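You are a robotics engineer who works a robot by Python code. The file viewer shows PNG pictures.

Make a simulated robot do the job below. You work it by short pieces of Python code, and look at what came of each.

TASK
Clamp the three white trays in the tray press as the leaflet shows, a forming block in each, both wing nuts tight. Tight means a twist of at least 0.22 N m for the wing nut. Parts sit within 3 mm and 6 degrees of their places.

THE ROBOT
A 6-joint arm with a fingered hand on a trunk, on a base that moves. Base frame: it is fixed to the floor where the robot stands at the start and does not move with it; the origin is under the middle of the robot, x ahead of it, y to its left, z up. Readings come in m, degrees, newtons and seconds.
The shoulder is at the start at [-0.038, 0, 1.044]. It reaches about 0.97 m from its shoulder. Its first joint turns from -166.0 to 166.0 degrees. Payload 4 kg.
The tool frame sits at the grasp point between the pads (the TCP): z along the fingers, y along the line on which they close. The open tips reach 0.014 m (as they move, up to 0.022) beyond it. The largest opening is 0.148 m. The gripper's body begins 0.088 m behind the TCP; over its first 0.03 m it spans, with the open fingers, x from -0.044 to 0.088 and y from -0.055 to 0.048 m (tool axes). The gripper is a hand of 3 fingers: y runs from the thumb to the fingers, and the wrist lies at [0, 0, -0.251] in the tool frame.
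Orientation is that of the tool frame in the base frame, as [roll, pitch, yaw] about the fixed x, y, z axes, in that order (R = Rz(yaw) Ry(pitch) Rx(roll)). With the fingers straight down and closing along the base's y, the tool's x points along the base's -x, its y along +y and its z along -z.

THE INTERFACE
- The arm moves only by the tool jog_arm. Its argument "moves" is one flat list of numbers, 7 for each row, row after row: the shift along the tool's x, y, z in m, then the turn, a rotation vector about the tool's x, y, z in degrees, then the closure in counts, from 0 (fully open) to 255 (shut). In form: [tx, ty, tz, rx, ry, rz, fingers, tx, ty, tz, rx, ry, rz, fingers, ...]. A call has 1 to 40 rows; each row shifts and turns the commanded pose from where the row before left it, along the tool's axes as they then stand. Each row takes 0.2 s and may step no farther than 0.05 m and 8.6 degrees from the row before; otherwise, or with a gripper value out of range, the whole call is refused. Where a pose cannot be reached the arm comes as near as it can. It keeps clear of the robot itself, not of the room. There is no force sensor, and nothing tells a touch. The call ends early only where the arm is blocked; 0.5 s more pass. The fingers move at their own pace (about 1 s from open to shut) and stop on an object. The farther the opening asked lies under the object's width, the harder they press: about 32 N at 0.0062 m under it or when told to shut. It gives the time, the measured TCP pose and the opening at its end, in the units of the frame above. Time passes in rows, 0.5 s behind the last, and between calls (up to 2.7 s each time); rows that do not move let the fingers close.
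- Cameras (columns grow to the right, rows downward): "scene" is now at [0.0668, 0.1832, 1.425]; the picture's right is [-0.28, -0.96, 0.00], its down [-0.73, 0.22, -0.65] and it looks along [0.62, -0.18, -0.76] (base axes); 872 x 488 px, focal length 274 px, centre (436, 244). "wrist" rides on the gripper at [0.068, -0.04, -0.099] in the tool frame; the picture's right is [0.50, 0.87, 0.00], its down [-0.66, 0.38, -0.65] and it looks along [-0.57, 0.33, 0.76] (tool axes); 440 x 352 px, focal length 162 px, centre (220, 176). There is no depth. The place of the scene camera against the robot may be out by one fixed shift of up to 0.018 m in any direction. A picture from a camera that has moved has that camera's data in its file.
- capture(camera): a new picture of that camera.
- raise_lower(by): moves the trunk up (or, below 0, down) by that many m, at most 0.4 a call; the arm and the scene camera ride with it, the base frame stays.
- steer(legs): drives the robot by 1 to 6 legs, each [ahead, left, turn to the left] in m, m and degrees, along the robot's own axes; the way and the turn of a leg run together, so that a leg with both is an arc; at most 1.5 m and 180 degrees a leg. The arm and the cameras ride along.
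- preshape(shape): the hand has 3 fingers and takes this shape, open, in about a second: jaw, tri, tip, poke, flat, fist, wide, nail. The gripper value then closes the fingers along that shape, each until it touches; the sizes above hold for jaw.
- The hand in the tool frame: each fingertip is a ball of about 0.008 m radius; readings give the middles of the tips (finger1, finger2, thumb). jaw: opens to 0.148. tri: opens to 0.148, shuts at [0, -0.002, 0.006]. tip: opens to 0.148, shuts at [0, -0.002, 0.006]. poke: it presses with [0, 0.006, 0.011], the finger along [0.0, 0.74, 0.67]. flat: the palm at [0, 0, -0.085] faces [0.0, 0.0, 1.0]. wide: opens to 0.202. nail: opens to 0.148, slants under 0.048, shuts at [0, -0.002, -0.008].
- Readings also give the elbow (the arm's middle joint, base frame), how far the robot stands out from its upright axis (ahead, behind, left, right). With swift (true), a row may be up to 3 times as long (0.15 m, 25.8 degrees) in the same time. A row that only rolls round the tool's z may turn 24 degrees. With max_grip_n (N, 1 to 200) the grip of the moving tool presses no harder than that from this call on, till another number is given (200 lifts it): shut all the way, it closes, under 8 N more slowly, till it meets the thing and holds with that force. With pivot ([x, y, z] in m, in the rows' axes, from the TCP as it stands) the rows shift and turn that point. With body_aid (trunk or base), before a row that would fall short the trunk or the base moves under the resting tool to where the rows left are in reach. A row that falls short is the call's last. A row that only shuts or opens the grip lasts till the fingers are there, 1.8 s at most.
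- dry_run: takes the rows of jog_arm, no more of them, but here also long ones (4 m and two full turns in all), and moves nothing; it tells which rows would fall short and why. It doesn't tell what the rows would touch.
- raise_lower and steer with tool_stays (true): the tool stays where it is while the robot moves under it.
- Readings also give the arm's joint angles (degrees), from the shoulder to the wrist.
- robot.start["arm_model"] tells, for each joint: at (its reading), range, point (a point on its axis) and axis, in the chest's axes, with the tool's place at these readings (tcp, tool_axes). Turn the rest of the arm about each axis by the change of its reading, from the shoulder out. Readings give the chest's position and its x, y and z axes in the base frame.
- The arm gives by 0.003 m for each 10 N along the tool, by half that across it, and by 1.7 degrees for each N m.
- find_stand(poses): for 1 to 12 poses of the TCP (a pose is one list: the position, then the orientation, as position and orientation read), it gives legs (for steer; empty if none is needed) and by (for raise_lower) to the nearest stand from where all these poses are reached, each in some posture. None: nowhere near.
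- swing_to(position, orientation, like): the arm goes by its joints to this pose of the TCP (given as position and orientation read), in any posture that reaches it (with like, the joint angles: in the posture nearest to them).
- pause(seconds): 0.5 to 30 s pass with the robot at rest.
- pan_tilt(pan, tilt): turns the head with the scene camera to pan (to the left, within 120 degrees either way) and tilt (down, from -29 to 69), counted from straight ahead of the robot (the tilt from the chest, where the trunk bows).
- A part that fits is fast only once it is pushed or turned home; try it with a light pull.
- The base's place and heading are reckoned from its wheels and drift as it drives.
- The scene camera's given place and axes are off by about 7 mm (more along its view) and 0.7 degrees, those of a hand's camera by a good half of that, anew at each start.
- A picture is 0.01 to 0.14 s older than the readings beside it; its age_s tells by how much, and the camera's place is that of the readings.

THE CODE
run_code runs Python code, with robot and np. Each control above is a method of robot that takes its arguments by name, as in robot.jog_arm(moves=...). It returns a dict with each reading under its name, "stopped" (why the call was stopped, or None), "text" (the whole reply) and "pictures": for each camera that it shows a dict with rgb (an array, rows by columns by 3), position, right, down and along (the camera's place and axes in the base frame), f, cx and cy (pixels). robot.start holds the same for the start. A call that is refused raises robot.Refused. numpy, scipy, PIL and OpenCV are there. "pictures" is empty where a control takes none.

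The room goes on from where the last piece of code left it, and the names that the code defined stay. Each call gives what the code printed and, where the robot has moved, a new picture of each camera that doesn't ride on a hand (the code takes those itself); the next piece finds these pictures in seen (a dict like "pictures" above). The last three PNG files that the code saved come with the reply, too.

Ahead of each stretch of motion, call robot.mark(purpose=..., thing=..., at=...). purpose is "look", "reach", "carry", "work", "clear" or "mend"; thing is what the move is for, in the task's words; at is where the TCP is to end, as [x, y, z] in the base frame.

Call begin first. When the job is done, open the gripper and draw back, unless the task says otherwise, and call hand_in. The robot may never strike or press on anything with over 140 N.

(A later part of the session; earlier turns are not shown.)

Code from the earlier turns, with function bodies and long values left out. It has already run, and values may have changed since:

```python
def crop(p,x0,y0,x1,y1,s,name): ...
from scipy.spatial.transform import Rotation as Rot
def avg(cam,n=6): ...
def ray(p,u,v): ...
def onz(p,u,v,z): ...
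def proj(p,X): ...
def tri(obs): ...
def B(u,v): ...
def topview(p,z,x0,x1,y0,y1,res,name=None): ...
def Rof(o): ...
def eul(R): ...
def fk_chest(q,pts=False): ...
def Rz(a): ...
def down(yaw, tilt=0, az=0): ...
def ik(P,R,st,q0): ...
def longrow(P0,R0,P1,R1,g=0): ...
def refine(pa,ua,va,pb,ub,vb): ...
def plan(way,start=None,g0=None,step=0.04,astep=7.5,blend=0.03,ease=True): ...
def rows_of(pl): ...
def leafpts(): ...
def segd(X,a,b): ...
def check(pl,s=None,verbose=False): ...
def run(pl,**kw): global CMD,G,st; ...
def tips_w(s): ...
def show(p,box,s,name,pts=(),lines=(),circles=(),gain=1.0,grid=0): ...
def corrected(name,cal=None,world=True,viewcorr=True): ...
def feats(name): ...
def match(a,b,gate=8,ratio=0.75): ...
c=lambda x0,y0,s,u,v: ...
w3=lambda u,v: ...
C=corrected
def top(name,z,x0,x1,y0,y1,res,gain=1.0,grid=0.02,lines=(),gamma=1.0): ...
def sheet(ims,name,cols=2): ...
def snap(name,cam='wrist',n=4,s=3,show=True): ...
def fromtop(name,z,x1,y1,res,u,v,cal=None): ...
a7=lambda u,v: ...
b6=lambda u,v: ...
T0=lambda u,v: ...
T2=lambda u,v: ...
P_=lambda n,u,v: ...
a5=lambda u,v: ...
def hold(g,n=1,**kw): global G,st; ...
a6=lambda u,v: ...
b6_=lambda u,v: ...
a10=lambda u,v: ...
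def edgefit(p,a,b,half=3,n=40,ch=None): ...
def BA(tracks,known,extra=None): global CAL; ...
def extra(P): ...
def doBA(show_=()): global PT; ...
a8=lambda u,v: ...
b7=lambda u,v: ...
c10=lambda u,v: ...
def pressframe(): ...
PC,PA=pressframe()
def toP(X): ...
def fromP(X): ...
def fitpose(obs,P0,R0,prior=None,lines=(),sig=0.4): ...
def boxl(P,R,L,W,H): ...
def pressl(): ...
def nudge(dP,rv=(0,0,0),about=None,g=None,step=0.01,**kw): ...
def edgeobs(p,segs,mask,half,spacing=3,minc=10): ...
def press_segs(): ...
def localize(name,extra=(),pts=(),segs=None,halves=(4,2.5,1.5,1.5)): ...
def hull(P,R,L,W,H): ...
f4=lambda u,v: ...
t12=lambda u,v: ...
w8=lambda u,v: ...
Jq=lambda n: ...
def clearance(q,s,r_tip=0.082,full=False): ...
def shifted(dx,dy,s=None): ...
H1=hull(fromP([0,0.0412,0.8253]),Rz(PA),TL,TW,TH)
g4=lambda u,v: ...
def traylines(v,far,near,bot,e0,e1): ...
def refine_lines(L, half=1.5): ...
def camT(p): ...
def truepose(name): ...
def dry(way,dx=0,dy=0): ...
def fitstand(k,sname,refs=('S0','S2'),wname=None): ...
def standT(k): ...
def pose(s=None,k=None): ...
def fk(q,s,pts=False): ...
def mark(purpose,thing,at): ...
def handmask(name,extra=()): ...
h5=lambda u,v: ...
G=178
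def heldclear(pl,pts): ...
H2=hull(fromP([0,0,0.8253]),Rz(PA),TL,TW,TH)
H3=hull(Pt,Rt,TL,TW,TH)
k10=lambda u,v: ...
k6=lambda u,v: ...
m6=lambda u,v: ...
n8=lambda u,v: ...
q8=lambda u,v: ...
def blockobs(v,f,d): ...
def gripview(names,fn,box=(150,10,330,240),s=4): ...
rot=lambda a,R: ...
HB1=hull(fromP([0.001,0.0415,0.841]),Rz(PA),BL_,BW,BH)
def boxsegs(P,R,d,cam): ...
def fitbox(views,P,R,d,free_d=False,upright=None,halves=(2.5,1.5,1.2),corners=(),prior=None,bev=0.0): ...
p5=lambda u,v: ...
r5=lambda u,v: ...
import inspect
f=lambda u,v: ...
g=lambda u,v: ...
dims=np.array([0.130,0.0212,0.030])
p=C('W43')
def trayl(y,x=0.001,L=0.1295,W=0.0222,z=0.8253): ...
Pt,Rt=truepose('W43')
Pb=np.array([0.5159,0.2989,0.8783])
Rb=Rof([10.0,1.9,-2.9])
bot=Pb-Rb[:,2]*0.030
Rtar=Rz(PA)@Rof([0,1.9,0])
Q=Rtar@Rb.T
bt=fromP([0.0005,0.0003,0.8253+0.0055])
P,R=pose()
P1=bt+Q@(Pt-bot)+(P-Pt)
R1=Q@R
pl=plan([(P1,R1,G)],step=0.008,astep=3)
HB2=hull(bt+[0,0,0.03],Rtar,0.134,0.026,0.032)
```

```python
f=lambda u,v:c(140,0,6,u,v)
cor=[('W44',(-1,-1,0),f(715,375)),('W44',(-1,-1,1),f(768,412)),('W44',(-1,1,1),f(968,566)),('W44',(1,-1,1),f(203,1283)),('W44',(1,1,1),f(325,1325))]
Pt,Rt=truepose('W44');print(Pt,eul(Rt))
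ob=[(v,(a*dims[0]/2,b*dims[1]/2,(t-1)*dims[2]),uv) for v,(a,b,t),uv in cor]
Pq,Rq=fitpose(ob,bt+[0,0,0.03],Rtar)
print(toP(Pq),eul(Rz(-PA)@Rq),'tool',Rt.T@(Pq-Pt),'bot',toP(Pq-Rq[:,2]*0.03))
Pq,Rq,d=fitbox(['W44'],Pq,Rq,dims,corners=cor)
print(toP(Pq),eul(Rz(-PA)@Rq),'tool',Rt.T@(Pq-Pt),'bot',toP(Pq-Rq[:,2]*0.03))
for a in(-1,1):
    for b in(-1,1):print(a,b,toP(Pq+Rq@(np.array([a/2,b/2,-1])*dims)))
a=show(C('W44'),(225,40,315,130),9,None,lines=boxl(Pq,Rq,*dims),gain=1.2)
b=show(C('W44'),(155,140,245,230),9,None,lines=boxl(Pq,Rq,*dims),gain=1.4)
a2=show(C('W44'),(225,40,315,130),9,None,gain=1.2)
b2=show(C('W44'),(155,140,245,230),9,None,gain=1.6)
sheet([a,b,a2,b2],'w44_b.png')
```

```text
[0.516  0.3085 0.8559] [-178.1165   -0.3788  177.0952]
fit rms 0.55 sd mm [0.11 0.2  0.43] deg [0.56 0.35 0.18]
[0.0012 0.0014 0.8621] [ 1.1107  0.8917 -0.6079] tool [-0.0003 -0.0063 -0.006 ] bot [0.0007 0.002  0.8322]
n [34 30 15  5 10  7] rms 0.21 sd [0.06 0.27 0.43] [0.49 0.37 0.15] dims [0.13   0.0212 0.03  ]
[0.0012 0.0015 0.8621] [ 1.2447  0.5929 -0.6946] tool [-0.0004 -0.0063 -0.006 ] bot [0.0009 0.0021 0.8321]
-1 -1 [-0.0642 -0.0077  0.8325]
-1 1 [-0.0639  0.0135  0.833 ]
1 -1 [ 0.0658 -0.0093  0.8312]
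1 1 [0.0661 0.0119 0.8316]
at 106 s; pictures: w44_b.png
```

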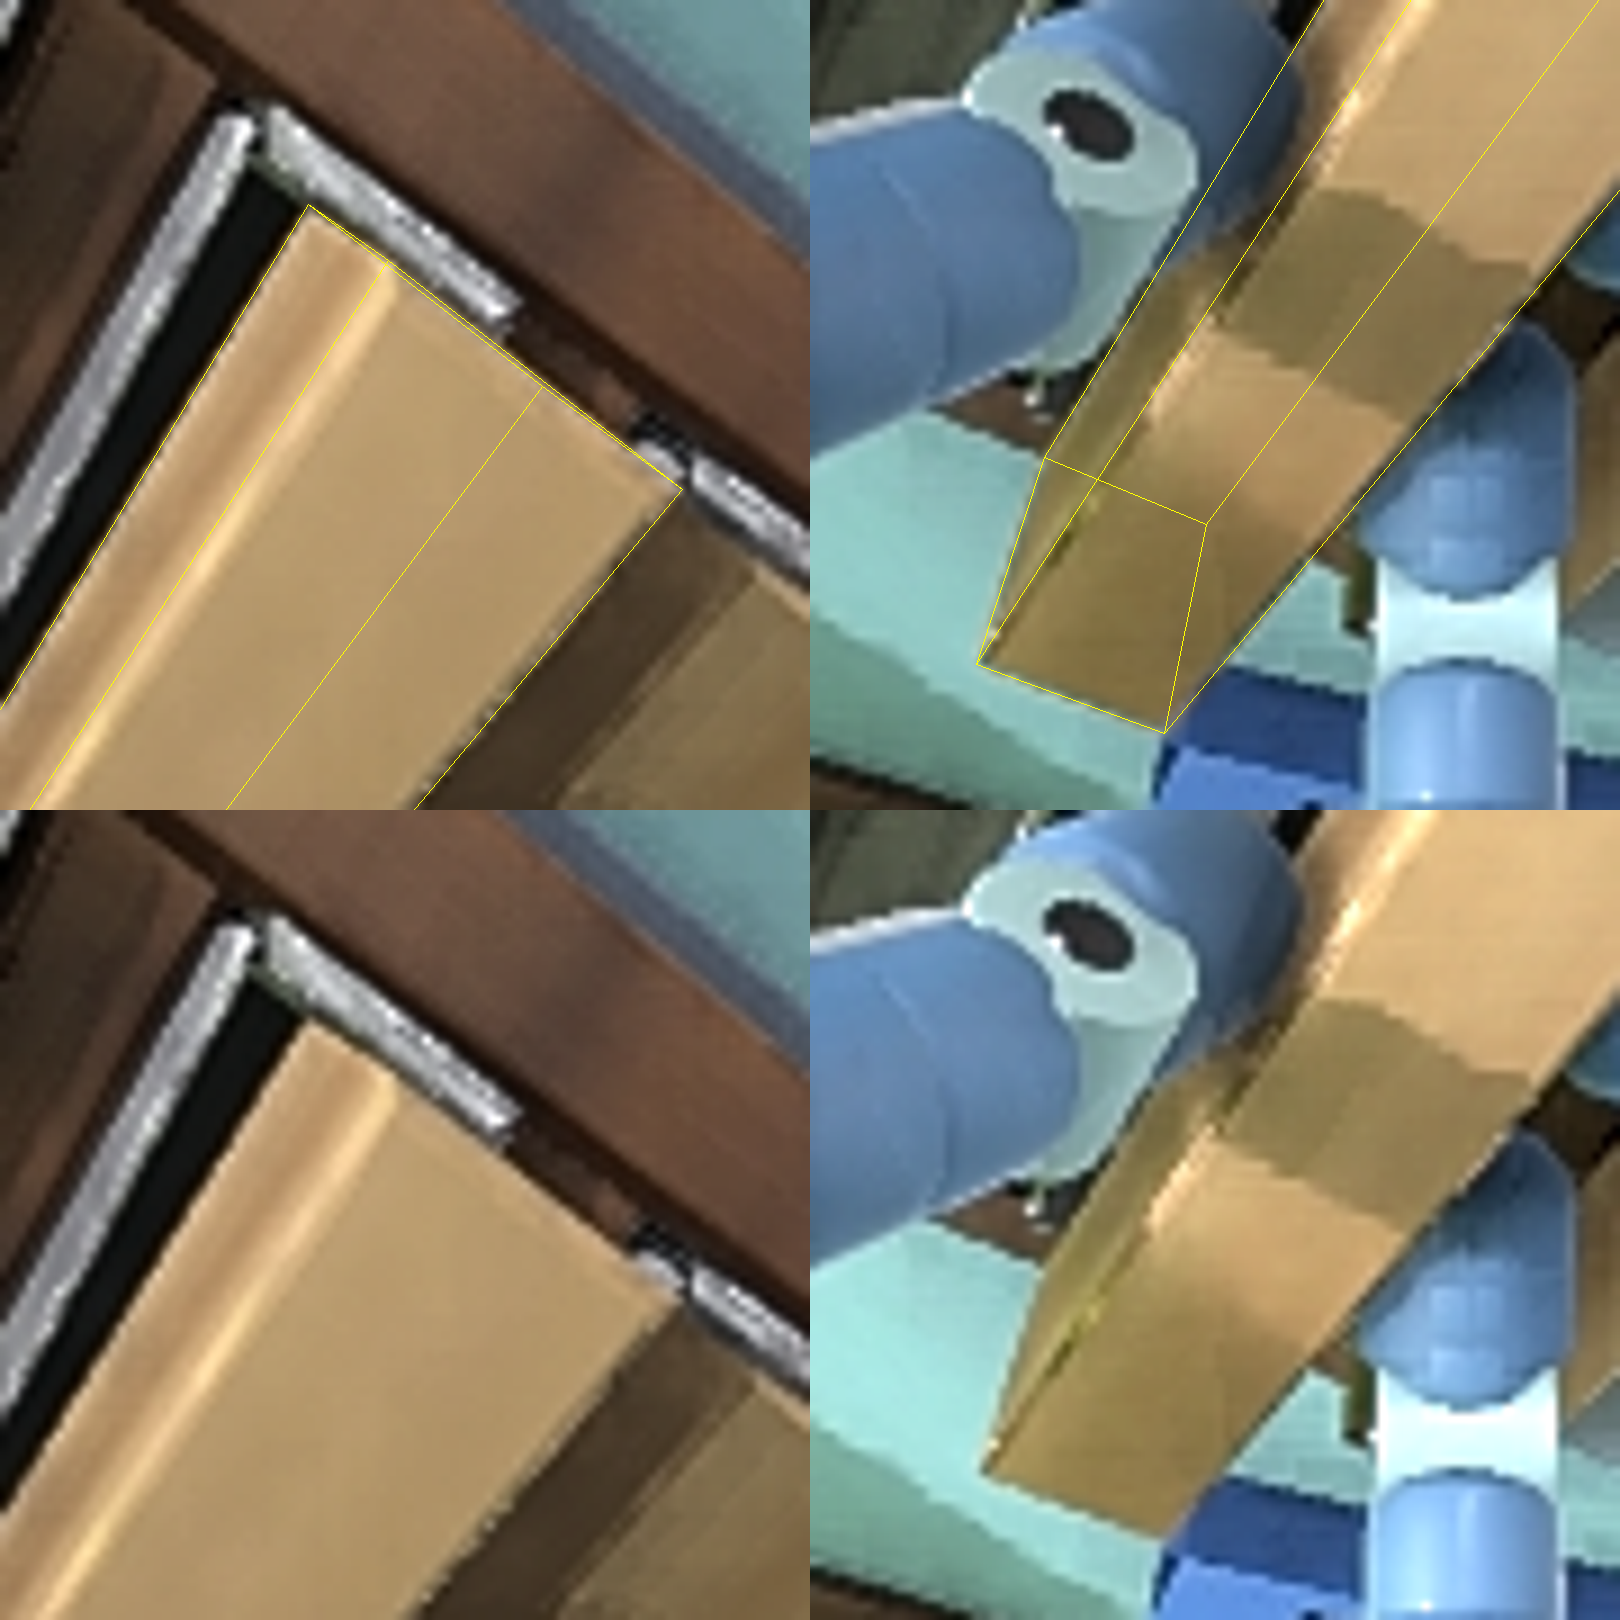

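```python
def edge_scan(name,z,xs,y0,y1,res=0.00005):
    p=C(name);from scipy.ndimage import map_coordinates as mc
    g=p['rgb'].astype(float).mean(2);ys=np.arange(y0,y1,res);out=[]
    for x in xs:
        prof=0
        for dx in np.linspace(-0.003,0.003,7):
            uv=proj(p,fromP(np.c_[np.full(len(ys),x+dx),ys,np.full(len(ys),z)]));prof=prof+mc(g,[uv[:,1]-0.5,uv[:,0]-0.5],order=3)/7
        d=np.gradient(prof);out.append((round(x,3),round(ys[d.argmin()],4),round(ys[d.argmax()],4)))
    return out
for n in['W43','W44']:
    print(n,edge_scan(n,0.8253,[-0.06,-0.045,-0.03,-0.015,-0.005],-0.014,-0.003))
    print(n,'R left',edge_scan(n,0.8253,[-0.06,-0.045,-0.03,-0.015,-0.005],-0.036,-0.026))
print(toP(onz(C('W44'),179.8,184.4,0.8253)))
for uv in[(245,165),(290,195),(500,330),(272,102),(520,305)]:print(toP(onz(C('W44'),*c(225,40,9,*uv),0.8253)))
sheet([top(n,0.8253,0.44,0.59,0.24,0.32,0.00012,1.5,0.01,lines=trayl(0)+trayl(-0.042)) for n in['W43','W44']],'top44.png')
```

```text
W43 [(-0.06, np.float64(-0.0114), np.float64(-0.0126)), (-0.045, np.float64(-0.0111), np.float64(-0.0122)), (-0.03, np.float64(-0.0108), np.float64(-0.012)), (-0.015, np.float64(-0.0107), np.float64(-0.0119)), (-0.005, np.float64(-0.0106), np.float64(-0.0119))]
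W43 R left [(-0.06, np.float64(-0.03), np.float64(-0.0331)), (-0.045, np.float64(-0.0301), np.float64(-0.0333)), (-0.03, np.float64(-0.0301), np.float64(-0.0334)), (-0.015, np.float64(-0.0301), np.float64(-0.0334)), (-0.005, np.float64(-0.0301), np.float64(-0.0332))]
W44 [(-0.06, np.float64(-0.0117), np.float64(-0.0063)), (-0.045, np.float64(-0.0112), np.float64(-0.0066)), (-0.03, np.float64(-0.011), np.float64(-0.0068)), (-0.015, np.float64(-0.0108), np.float64(-0.0071)), (-0.005, np.float64(-0.0109), np.float64(-0.0072))]
W44 R left [(-0.06, np.float64(-0.0302), np.float64(-0.0317)), (-0.045, np.float64(-0.0301), np.float64(-0.0319)), (-0.03, np.float64(-0.0311), np.float64(-0.032)), (-0.015, np.float64(-0.0307), np.float64(-0.0321)), (-0.005, np.float64(-0.0307), np.float64(-0.0319))]
[ 0.0635 -0.0129  0.8253]
[-0.0639 -0.0116  0.8253]
[-0.0641 -0.0078  0.8253]
[-0.0652  0.0109  0.8253]
[-0.0677 -0.0122  0.8253]
[-0.0671  0.0111  0.8253]
at 106 s; pictures: top44.png
```

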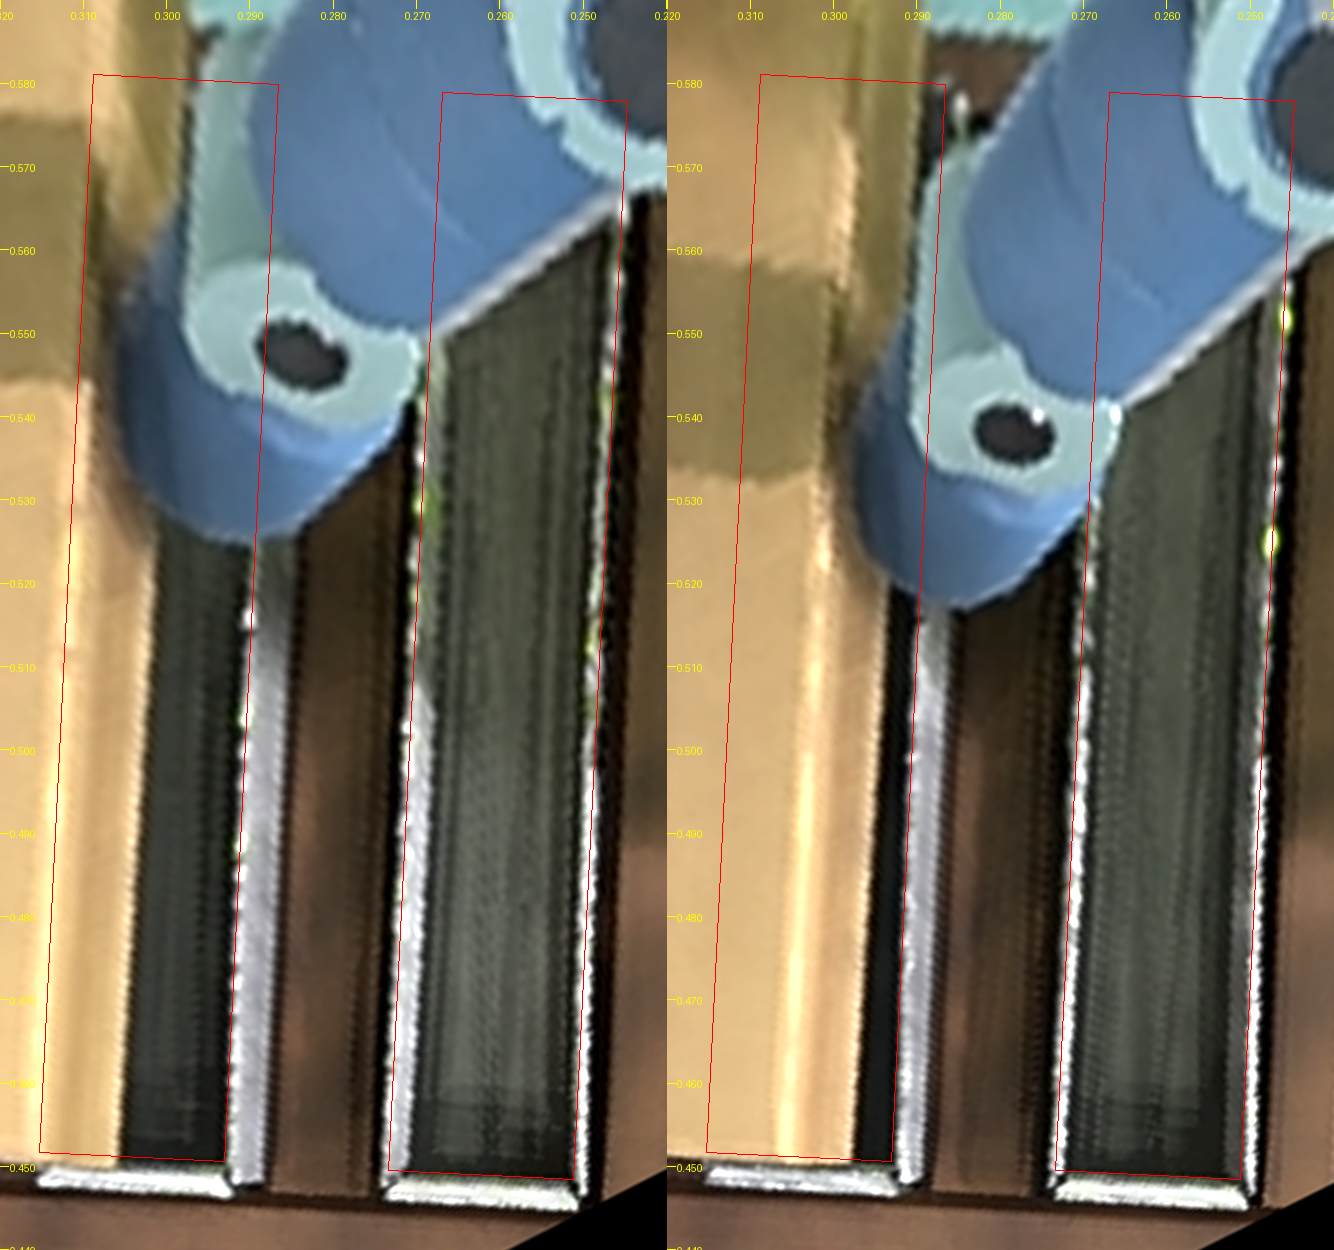

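```python
P,R=pose();bot=Pq-Rq[:,2]*0.03
Q=Rot.from_rotvec(np.radians([0,0,0.9])).as_matrix()
d=Rz(PA)@np.array([0.0005,-0.0019,0])
P1=bot+Q@(P-bot)+d;R1=Q@R
pl=plan([(P1+[0,0,-0.003],R1,G),(P1+[0,0,-0.0115],R1,G)],step=0.003,astep=2,blend=0.001);check(pl)
run(pl)
snap('W45',show=False)
HB2=hull(fromP([0.0015,0,0.851]),Rz(PA),0.136,0.028,0.034)
localize('W45',[H1,H2,H3,HB1,HB2])
Pt5,Rt5=truepose('W45')
Pe=Pt5+Rt5@Rt.T@(Pq-Pt);Re=Rt5@Rt.T@Rq
print(toP(Pe-Re[:,2]*0.03),eul(Rz(-PA)@Re))
show(C('W45'),(140,0,330,230),6,'w45_a.png',lines=boxl(Pe,Re,*dims),gain=1.3)
```

```text
rows 6 ik err 0.0 leaflet clearance ('th', 0.149, array([0.516, 0.307, 0.845])) q end [-49.  42.   0. 115. -11.  22. -28.]
t 107.5 pos [0.5169 0.3073 0.8455] ori [-178.3, -0.3, 177.9] err mm [1.1 0.6 0.8] deg [ 0.4  -0.01 -0.  ] open 0.0286 tips [[0.0136, 0.0103, 0.0038], [-0.0133, 0.0112, 0.0022], [-0.0001, -0.0235, 0.0062]] q [-49.0, 42.4, 0.0, 114.5, -10.4, 22.4, -28.8]
W45 corr mm [-0.3 -1.2 -1.8] deg [-0.06  0.12  0.02] n [55 27 18 22 44 44  0  6] med 0.19 sd [0.31 0.27 0.23]
[0.0022 0.0003 0.8204] [1.2056 0.63   0.1997]
at 107 s; pictures: scene, w45_a.png
```

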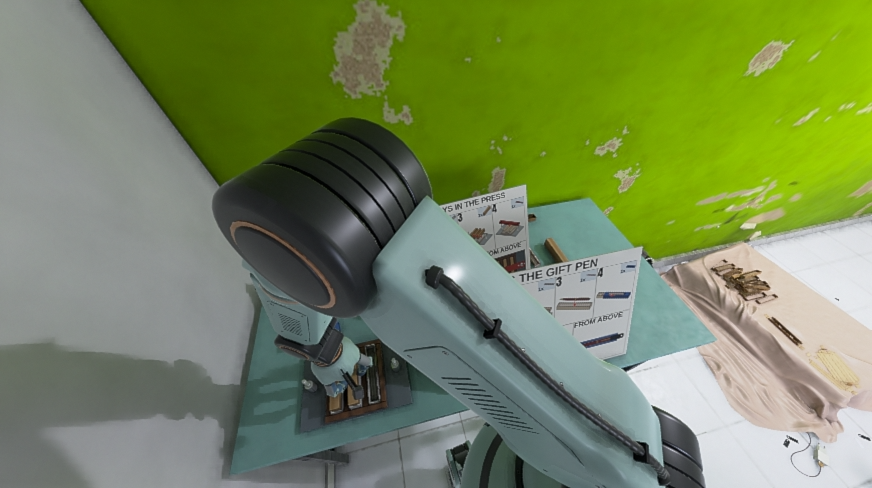

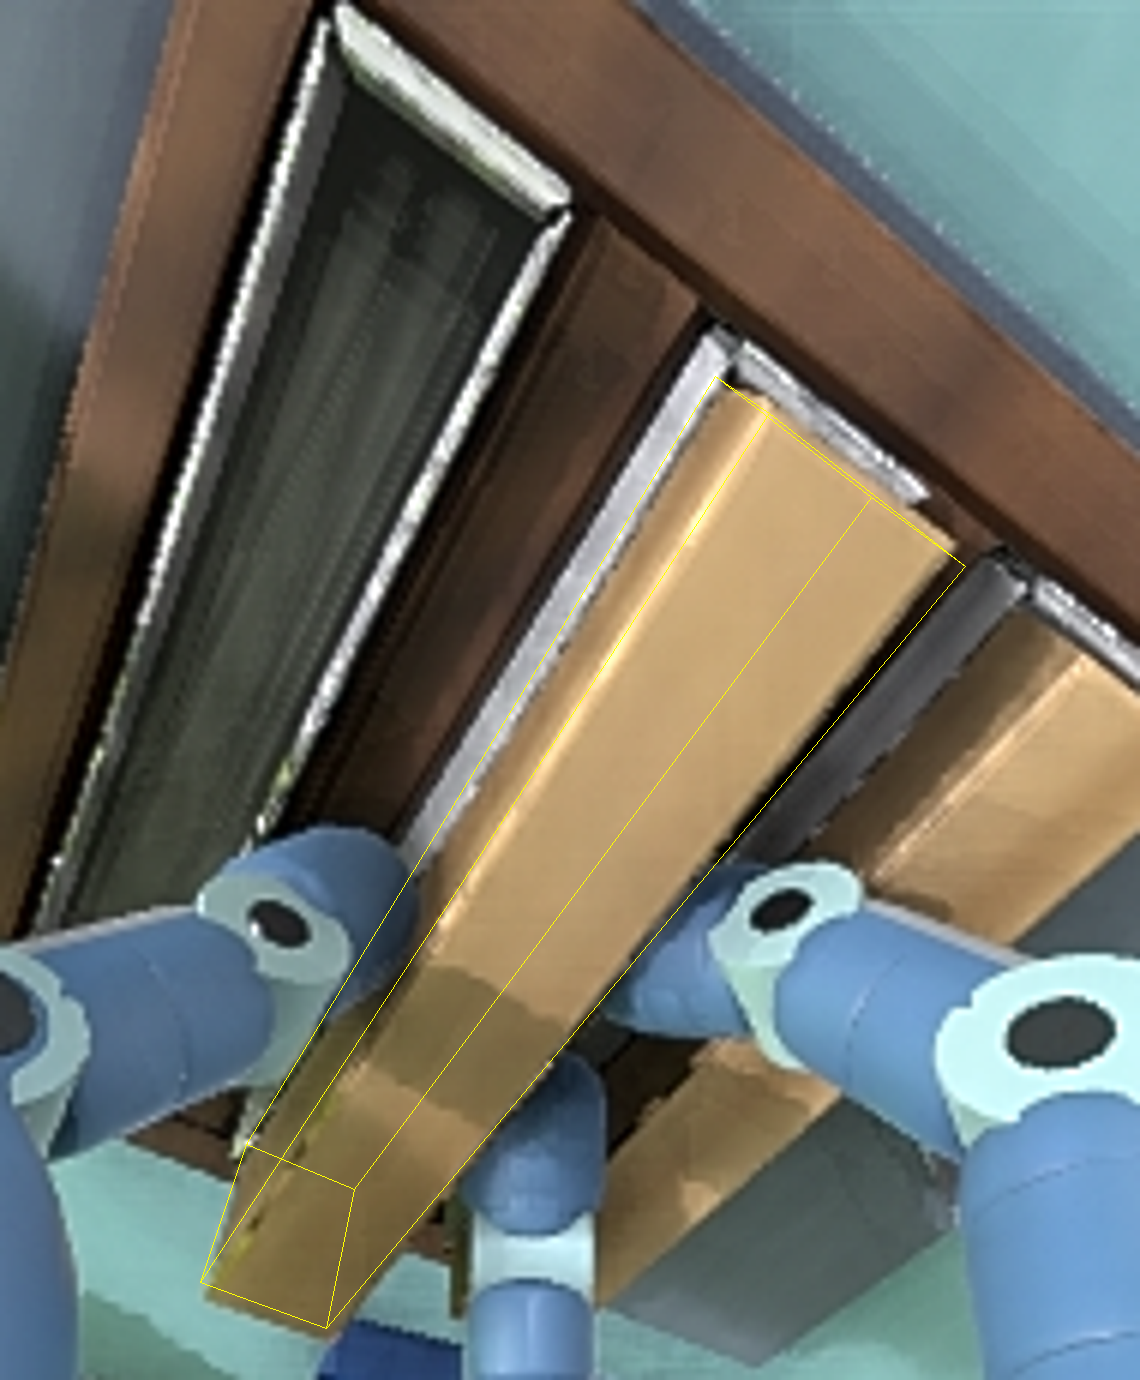

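```python
cor=[('W45',(-1,-1,1),f(768,398)),('W45',(-1,1,1),f(957,548)),('W45',(1,-1,1),f(205,1297)),('W45',(1,1,1),f(330,1343))]
ob=[(v,(a*dims[0]/2,b*dims[1]/2,(t-1)*dims[2]),uv) for v,(a,b,t),uv in cor]
P5,R5=fitpose(ob,Pe,Re,prior=lambda P,R:[(eul(Rz(-PA)@R)[0]-1.2)/1.5])
print(toP(P5),eul(Rz(-PA)@R5),'tool',Rt5.T@(P5-Pt5),'bot',toP(P5-R5[:,2]*0.03))
for a in(-1,1):
    for b in(-1,1):print(a,b,toP(P5+R5@(np.array([a/2,b/2,-1])*dims)))
a=show(C('W45'),(235,40,325,130),9,None,lines=boxl(P5,R5,*dims),gain=1.2)
b=show(C('W45'),(155,145,245,235),9,None,lines=boxl(P5,R5,*dims),gain=1.4)
a2=show(C('W45'),(235,40,325,130),9,None,gain=1.2)
b2=show(C('W45'),(155,145,245,235),9,None,gain=1.9)
sheet([a,b,a2,b2],'w45_b.png')
```

```text
fit rms 0.46 sd mm [0.13 0.27 0.66] deg [1.04 0.65 0.22]
[0.0016 0.0002 0.8497] [ 1.2698 -2.5061  0.435 ] tool [ 0.0005 -0.0057 -0.0053] bot [0.0029 0.0009 0.8198]
-1 -1 [-0.0619 -0.0102  0.8167]
-1 1 [-0.0621  0.011   0.8171]
1 -1 [ 0.0679 -0.0092  0.8224]
1 1 [0.0678 0.0119 0.8228]
at 107 s; pictures: w45_b.png
```

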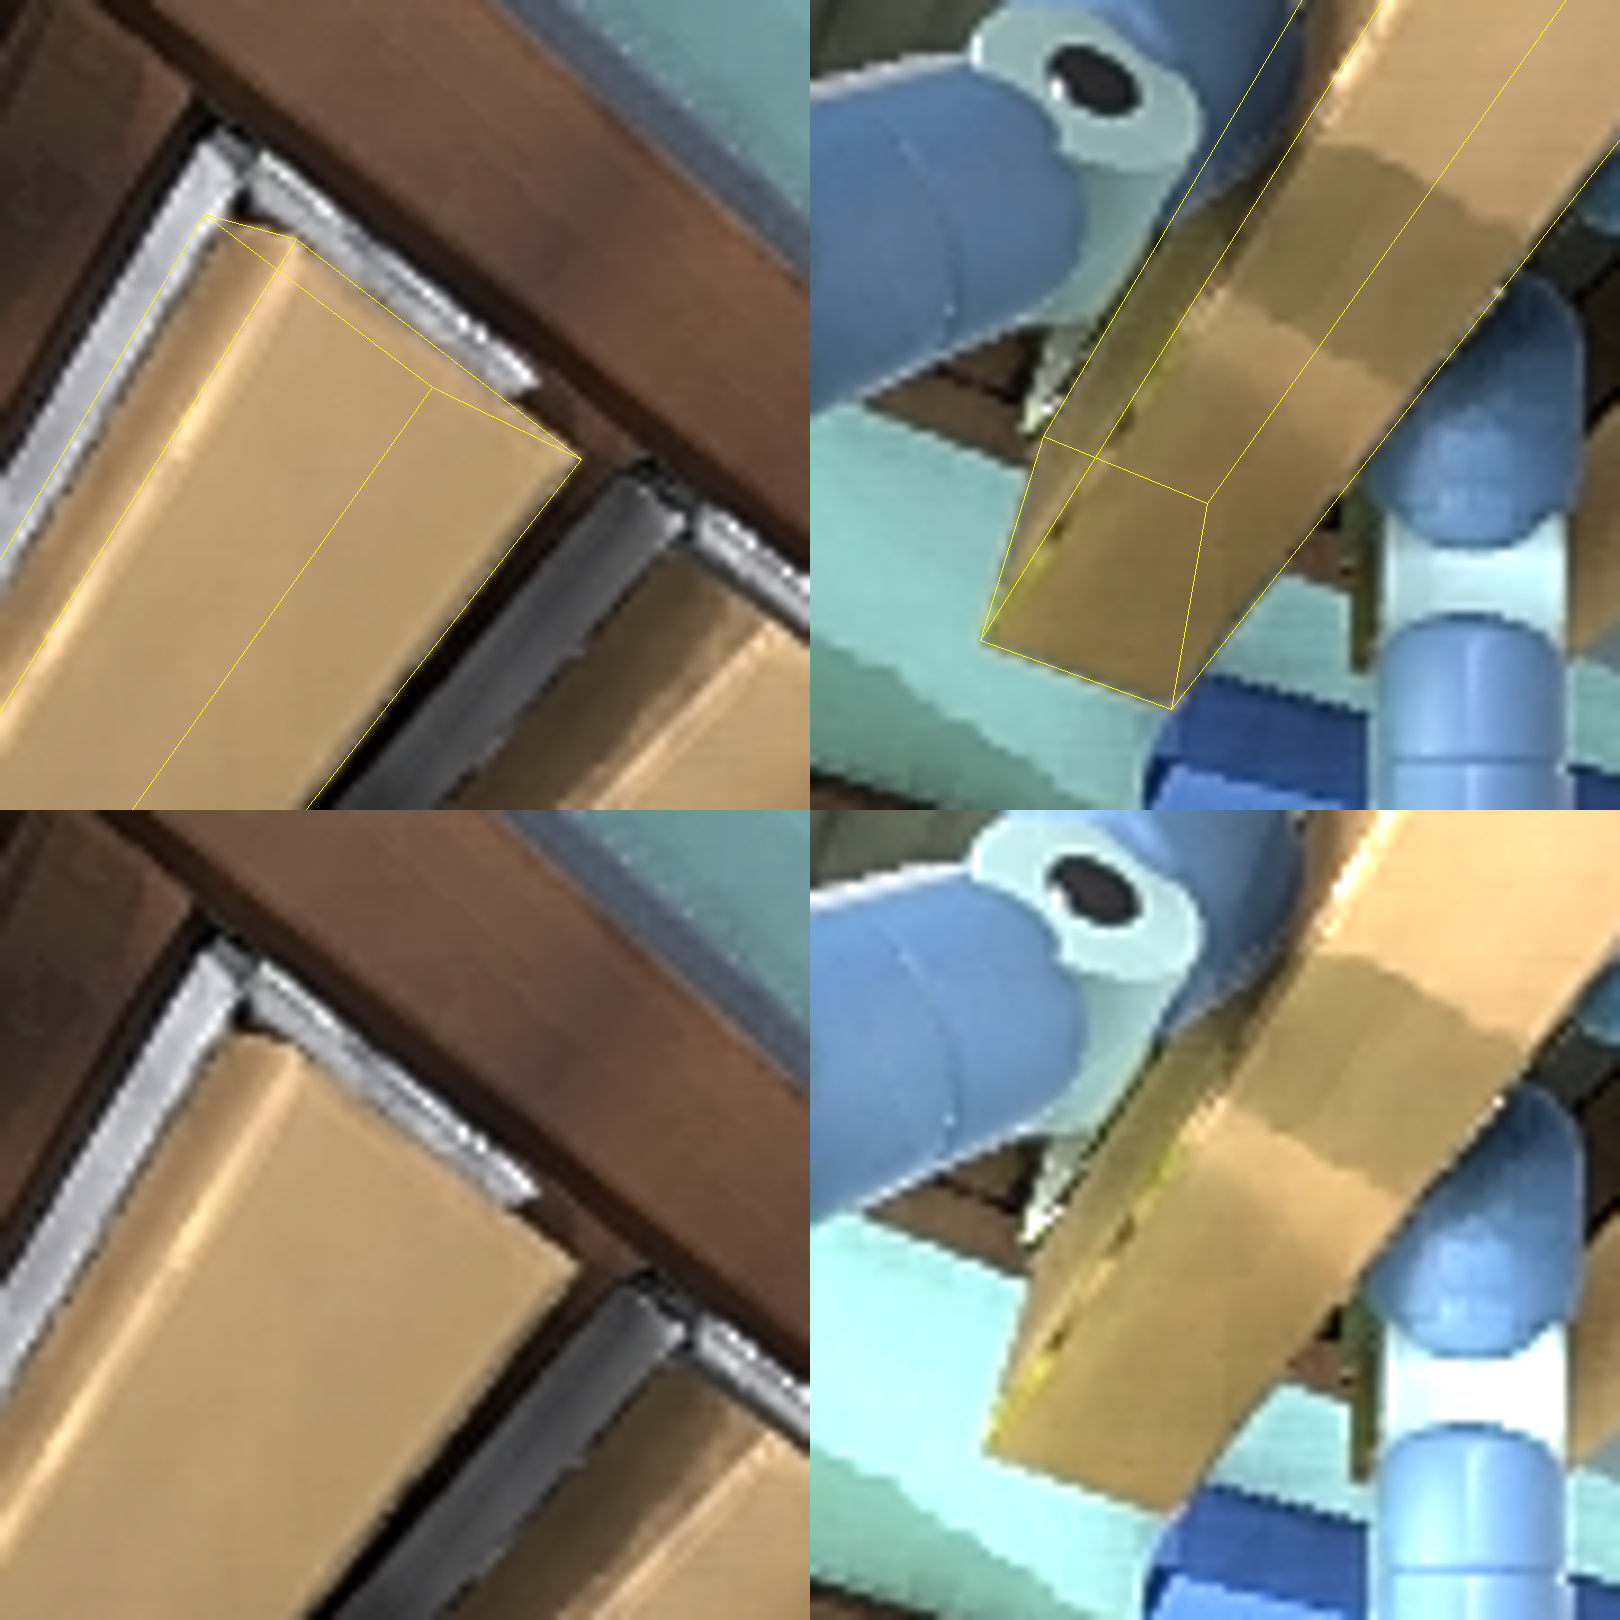

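```python
P,R=pose();d=Rz(PA)@np.array([-0.0026,-0.0003,0])
pl=plan([(P+d,R,G),(P+d+[0,0,-0.005],R,G)],step=0.002,astep=2,blend=0.0005);run(pl)
snap('W46',show=False)
localize('W46',[H1,H2,H3,HB1,HB2])
Pt6,Rt6=truepose('W46')
Pe=Pt6+Rt6@Rt5.T@(P5-Pt5);Re=Rt6@Rt5.T@R5
print(Pt6,toP(Pe-Re[:,2]*0.03),eul(Rz(-PA)@Re))
show(C('W46'),(140,0,330,240),6,'w46_a.png',lines=boxl(Pe,Re,*dims),gain=1.3)
```

```text
t 109.2 pos [0.514  0.3057 0.8403] ori [-178.3, -0.3, 177.9] err mm [-0.3 -1.4 -0.2] deg [ 0. -0. -0.] open 0.0292 tips [[0.0157, 0.0111, 0.0044], [-0.0167, 0.0112, 0.0032], [-0.0001, -0.0235, 0.0062]] q [-49.1, 43.0, 0.0, 114.8, -10.7, 21.5, -28.3]
W46 corr mm [ 0.2 -0.8 -0.9] deg [-0.03  0.03  0.04] n [56 27 19 16 47 44  0  7] med 0.2 sd [0.29 0.26 0.25]
[0.5147 0.3062 0.8394] [0.0006 0.0004 0.8149] [ 1.36   -2.5508  0.452 ]
at 109 s; pictures: scene, w46_a.png
```

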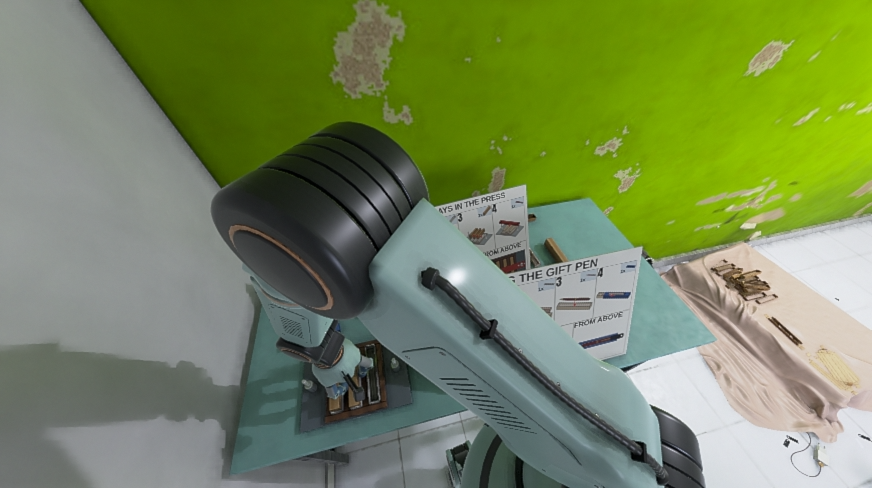

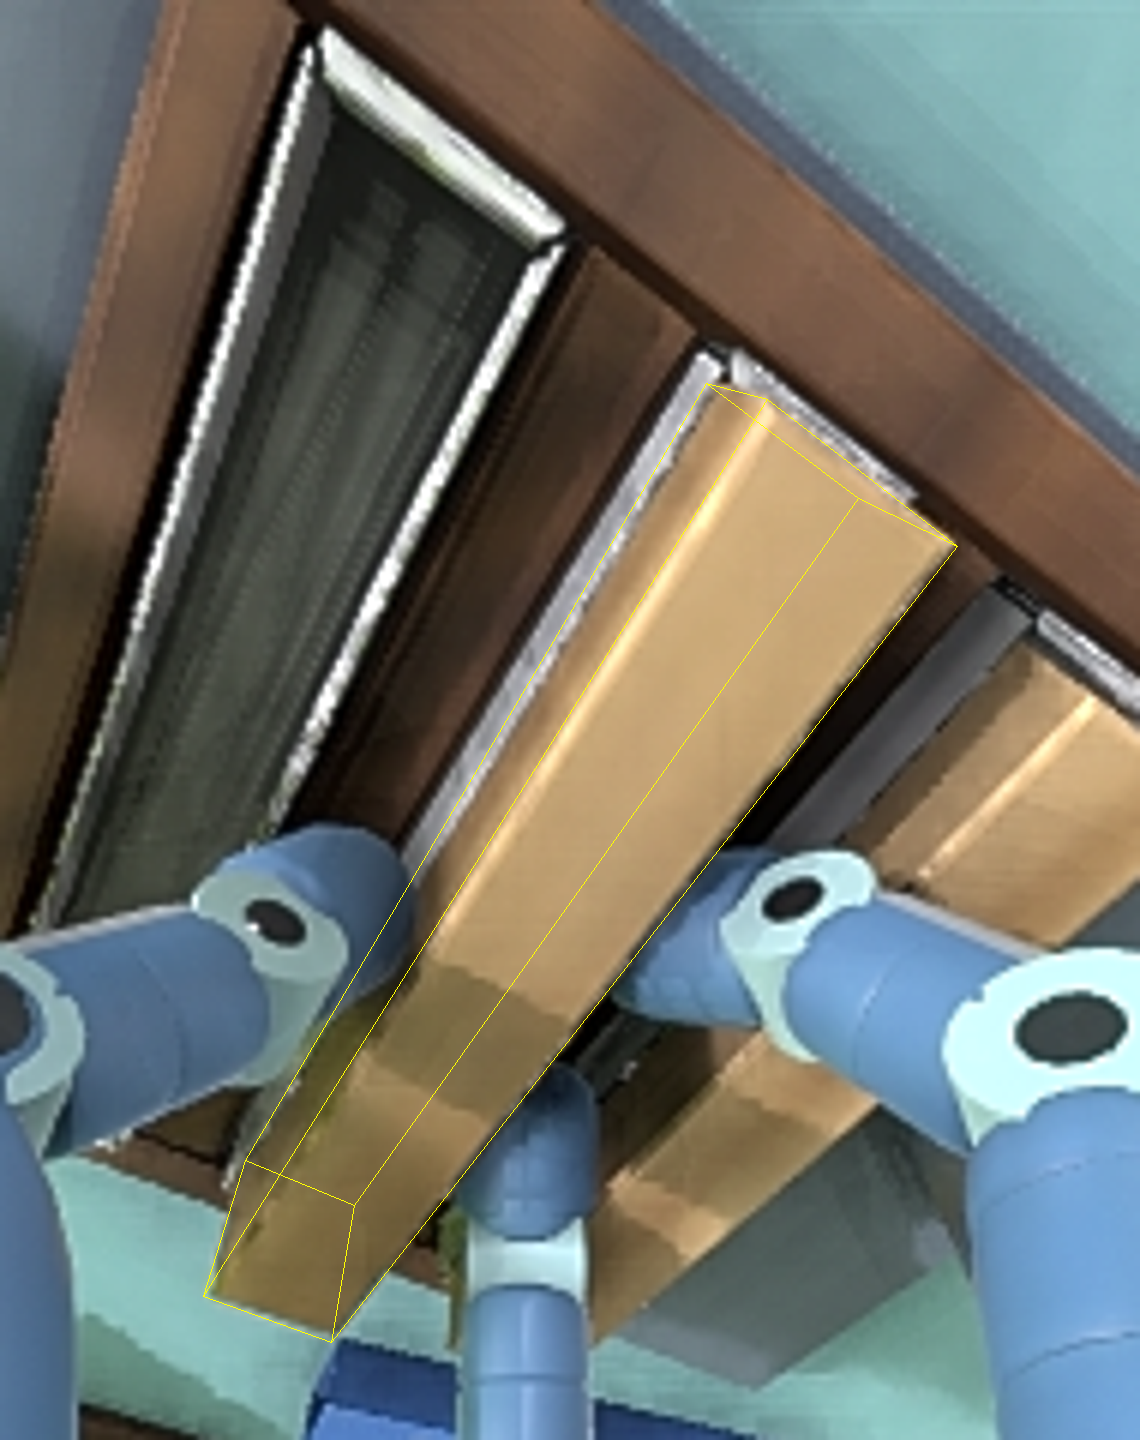

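```python
P,R=pose()
mark('clear','second forming block',P+[0,0,0.06])
hold(185,2)
pl=plan([(P+[0,0,0.025],R,185),(P+[0,0,0.06],R,178)],step=0.025);run(pl)
snap('W47',show=False)
HB2=hull(fromP([0.0,0,0.842]),Rz(PA),0.136,0.028,0.034)
localize('W47',[H1,H2,H3,HB1,HB2])
L=boxl(fromP([0.0005,0,0.840]),Rz(PA),*dims)+boxl(fromP([0.0005,0.042,0.840]),Rz(PA),*dims)
show(C('W47'),(130,20,330,220),7,'w47_a.png',lines=L,gain=1.3)
```

```text
t 110.5 stopped None pos [0.5154, 0.2991, 0.8408] [-178.3, -0.2, 177.8] open 0.0389 tips [[0.0195, 0.0131, 0.0046], [-0.02, 0.0131, 0.0049], [0.0002, -0.0278, 0.0058]]
t 111.8 pos [0.5156 0.3062 0.899 ] ori [-178.2, -0.3, 177.9] err mm [ 1.6  0.5 -1.3] deg [-0.1  0.   0. ] open 0.0436 tips [[0.0249, 0.0152, 0.0055], [-0.0269, 0.0151, 0.0057], [0.0, -0.0301, 0.0066]] q [-49.4, 34.8, 0.0, 116.1, -8.3, 28.2, -30.8]
W47 corr mm [-0.6 -0.9 -1.5] deg [ 0.    0.11 -0.05] n [51 34 15 19 37 43  0  5] med 0.21 sd [0.45 0.43 0.31]
at 112 s; pictures: scene, w47_a.png
```

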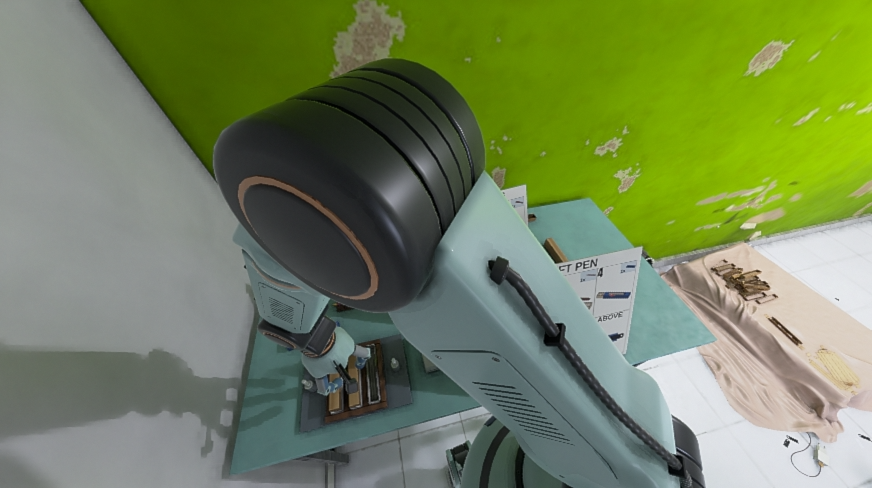

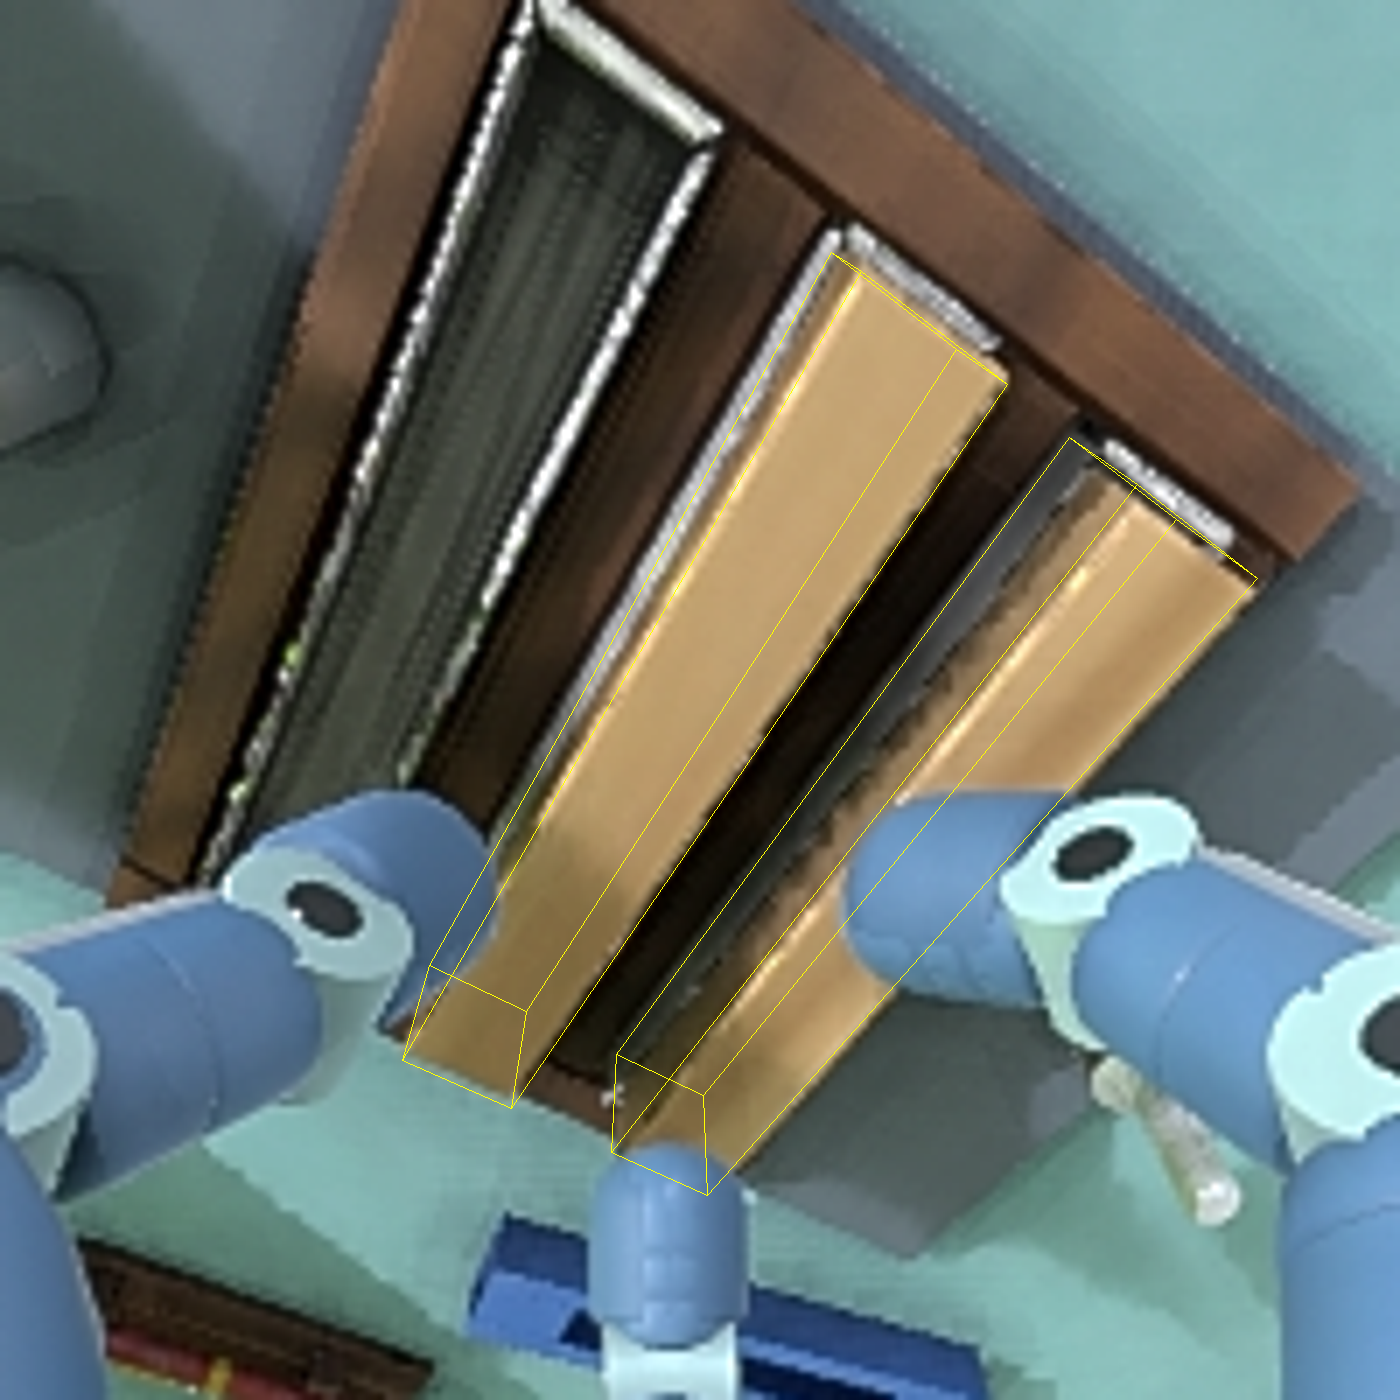

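```python
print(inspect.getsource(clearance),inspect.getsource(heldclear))
print({k:v for k,v in PT.items() if 'b' in k.lower()})
B3=np.array([0.708,-0.376,0.829])
way=[((0.53,0.29,1.02),down(150),175),((0.58,0.16,1.12),down(115),170),((0.66,-0.05,1.13),down(70),168),((0.70,-0.28,1.12),down(20),165),((0.708,-0.382,1.03),down(0),165),((0.708,-0.382,0.885),down(0),165)]
pl=plan(way,step=0.048,astep=8.2);qs=check(pl,verbose=True)
r=robot.dry_run(moves=rows_of(pl));print(r['text'])
```

```text
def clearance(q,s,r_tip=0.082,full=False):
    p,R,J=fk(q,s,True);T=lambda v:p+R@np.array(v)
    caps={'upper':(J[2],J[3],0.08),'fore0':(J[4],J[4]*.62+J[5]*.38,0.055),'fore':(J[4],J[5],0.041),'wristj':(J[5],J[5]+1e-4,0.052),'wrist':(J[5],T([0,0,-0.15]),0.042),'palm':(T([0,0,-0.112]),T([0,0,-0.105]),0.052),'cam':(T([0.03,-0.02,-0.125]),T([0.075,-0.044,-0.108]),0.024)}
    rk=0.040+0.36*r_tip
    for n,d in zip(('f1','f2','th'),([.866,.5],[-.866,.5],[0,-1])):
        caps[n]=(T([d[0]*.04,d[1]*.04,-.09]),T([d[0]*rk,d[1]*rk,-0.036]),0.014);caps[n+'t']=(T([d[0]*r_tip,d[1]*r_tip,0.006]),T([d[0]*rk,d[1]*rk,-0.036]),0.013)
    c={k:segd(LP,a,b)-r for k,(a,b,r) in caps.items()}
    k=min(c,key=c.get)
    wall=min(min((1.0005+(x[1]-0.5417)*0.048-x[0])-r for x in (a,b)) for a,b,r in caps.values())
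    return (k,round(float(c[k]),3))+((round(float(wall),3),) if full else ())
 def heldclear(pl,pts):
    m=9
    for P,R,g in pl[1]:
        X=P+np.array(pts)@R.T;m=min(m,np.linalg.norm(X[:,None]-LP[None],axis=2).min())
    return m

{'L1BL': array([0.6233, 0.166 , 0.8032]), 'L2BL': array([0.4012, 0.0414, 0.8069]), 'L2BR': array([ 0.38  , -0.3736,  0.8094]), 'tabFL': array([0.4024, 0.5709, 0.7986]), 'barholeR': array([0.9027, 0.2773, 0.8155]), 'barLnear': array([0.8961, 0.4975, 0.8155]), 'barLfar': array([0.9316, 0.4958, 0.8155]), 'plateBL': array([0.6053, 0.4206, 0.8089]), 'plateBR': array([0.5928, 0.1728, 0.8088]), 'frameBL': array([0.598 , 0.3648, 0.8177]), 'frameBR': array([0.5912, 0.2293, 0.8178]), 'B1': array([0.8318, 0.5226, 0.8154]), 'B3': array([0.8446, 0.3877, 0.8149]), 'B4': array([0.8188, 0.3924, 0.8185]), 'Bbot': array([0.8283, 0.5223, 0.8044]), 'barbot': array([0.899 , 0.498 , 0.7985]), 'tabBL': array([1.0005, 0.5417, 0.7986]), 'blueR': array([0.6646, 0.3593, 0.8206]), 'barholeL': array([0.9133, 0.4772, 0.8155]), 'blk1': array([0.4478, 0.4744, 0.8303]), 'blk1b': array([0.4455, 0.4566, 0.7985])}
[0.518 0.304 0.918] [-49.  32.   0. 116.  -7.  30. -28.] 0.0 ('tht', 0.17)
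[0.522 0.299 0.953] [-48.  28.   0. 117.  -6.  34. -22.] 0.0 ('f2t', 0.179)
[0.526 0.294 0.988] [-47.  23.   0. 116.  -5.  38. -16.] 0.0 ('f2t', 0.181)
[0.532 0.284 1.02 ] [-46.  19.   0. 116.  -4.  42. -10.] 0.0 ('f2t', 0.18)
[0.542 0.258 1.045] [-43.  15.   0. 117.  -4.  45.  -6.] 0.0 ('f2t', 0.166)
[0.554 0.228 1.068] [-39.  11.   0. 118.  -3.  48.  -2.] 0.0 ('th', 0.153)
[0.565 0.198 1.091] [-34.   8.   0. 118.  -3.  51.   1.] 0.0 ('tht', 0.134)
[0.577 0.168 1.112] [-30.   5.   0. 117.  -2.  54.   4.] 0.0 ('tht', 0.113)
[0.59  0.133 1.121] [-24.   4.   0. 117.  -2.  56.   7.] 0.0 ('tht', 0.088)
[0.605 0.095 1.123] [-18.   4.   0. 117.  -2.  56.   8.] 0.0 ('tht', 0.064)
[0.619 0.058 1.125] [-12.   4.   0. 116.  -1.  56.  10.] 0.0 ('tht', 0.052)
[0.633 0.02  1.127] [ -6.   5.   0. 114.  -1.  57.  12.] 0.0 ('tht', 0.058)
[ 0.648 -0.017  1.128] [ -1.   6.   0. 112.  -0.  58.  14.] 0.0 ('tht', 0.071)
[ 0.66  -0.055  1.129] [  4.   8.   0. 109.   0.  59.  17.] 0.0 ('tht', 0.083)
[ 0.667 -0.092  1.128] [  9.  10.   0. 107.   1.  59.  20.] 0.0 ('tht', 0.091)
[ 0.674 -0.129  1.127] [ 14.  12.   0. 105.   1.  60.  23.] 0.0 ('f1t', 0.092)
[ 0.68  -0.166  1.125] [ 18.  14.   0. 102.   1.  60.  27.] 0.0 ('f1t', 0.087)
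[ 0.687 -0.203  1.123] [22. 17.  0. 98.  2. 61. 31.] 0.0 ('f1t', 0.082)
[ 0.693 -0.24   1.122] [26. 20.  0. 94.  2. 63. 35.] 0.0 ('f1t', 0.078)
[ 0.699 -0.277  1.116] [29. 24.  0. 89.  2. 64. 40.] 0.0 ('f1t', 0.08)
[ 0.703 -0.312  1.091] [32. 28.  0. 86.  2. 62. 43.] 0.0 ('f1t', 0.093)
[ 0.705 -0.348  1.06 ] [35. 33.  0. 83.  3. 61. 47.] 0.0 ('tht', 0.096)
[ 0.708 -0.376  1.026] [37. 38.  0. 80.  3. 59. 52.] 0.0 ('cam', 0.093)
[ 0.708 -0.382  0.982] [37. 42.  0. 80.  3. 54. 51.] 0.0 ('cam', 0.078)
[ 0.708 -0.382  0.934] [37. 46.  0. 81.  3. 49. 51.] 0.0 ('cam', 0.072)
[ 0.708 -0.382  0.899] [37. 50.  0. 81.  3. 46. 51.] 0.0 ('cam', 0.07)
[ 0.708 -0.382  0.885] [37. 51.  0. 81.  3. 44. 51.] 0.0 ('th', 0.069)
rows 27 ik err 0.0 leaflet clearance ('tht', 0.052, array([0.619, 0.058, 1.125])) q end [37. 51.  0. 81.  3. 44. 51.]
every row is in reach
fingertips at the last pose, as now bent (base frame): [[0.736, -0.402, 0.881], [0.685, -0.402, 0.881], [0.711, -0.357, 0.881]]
at 112 s; pictures: scene
```

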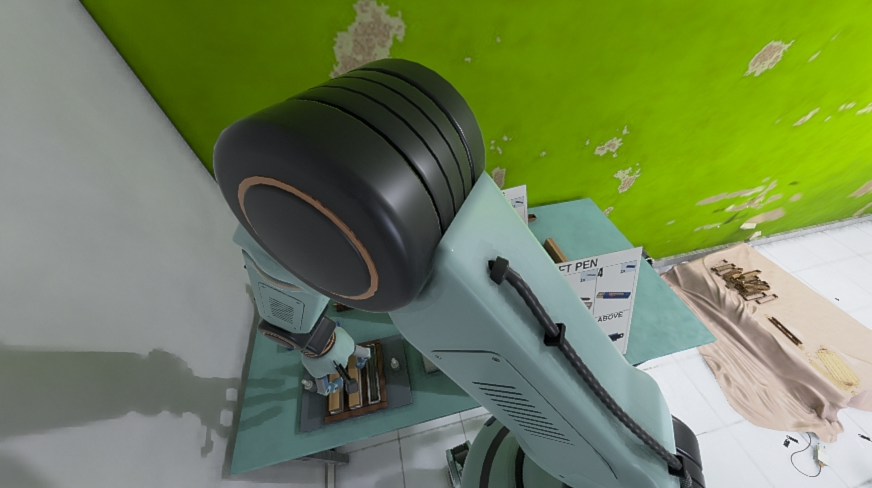

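```python
mark('reach','third forming block',[0.708,-0.382,0.826])
run(pl)
snap('W48');snap('S48','scene',show=False)
```

```text
t 117.6 pos [ 0.7131 -0.3803  0.886 ] ori [179.9, 0.1, 0.1] err mm [5.1 1.7 1. ] deg [-0.1   0.1   0.13] open 0.051 tips [[0.0305, 0.0171, 0.006], [-0.029, 0.0172, 0.0059], [0.0005, -0.0336, 0.0055]] q [36.5, 51.2, 0.0, 80.6, 3.1, 44.9, 51.6]
at 118 s; pictures: scene, W48.png
```

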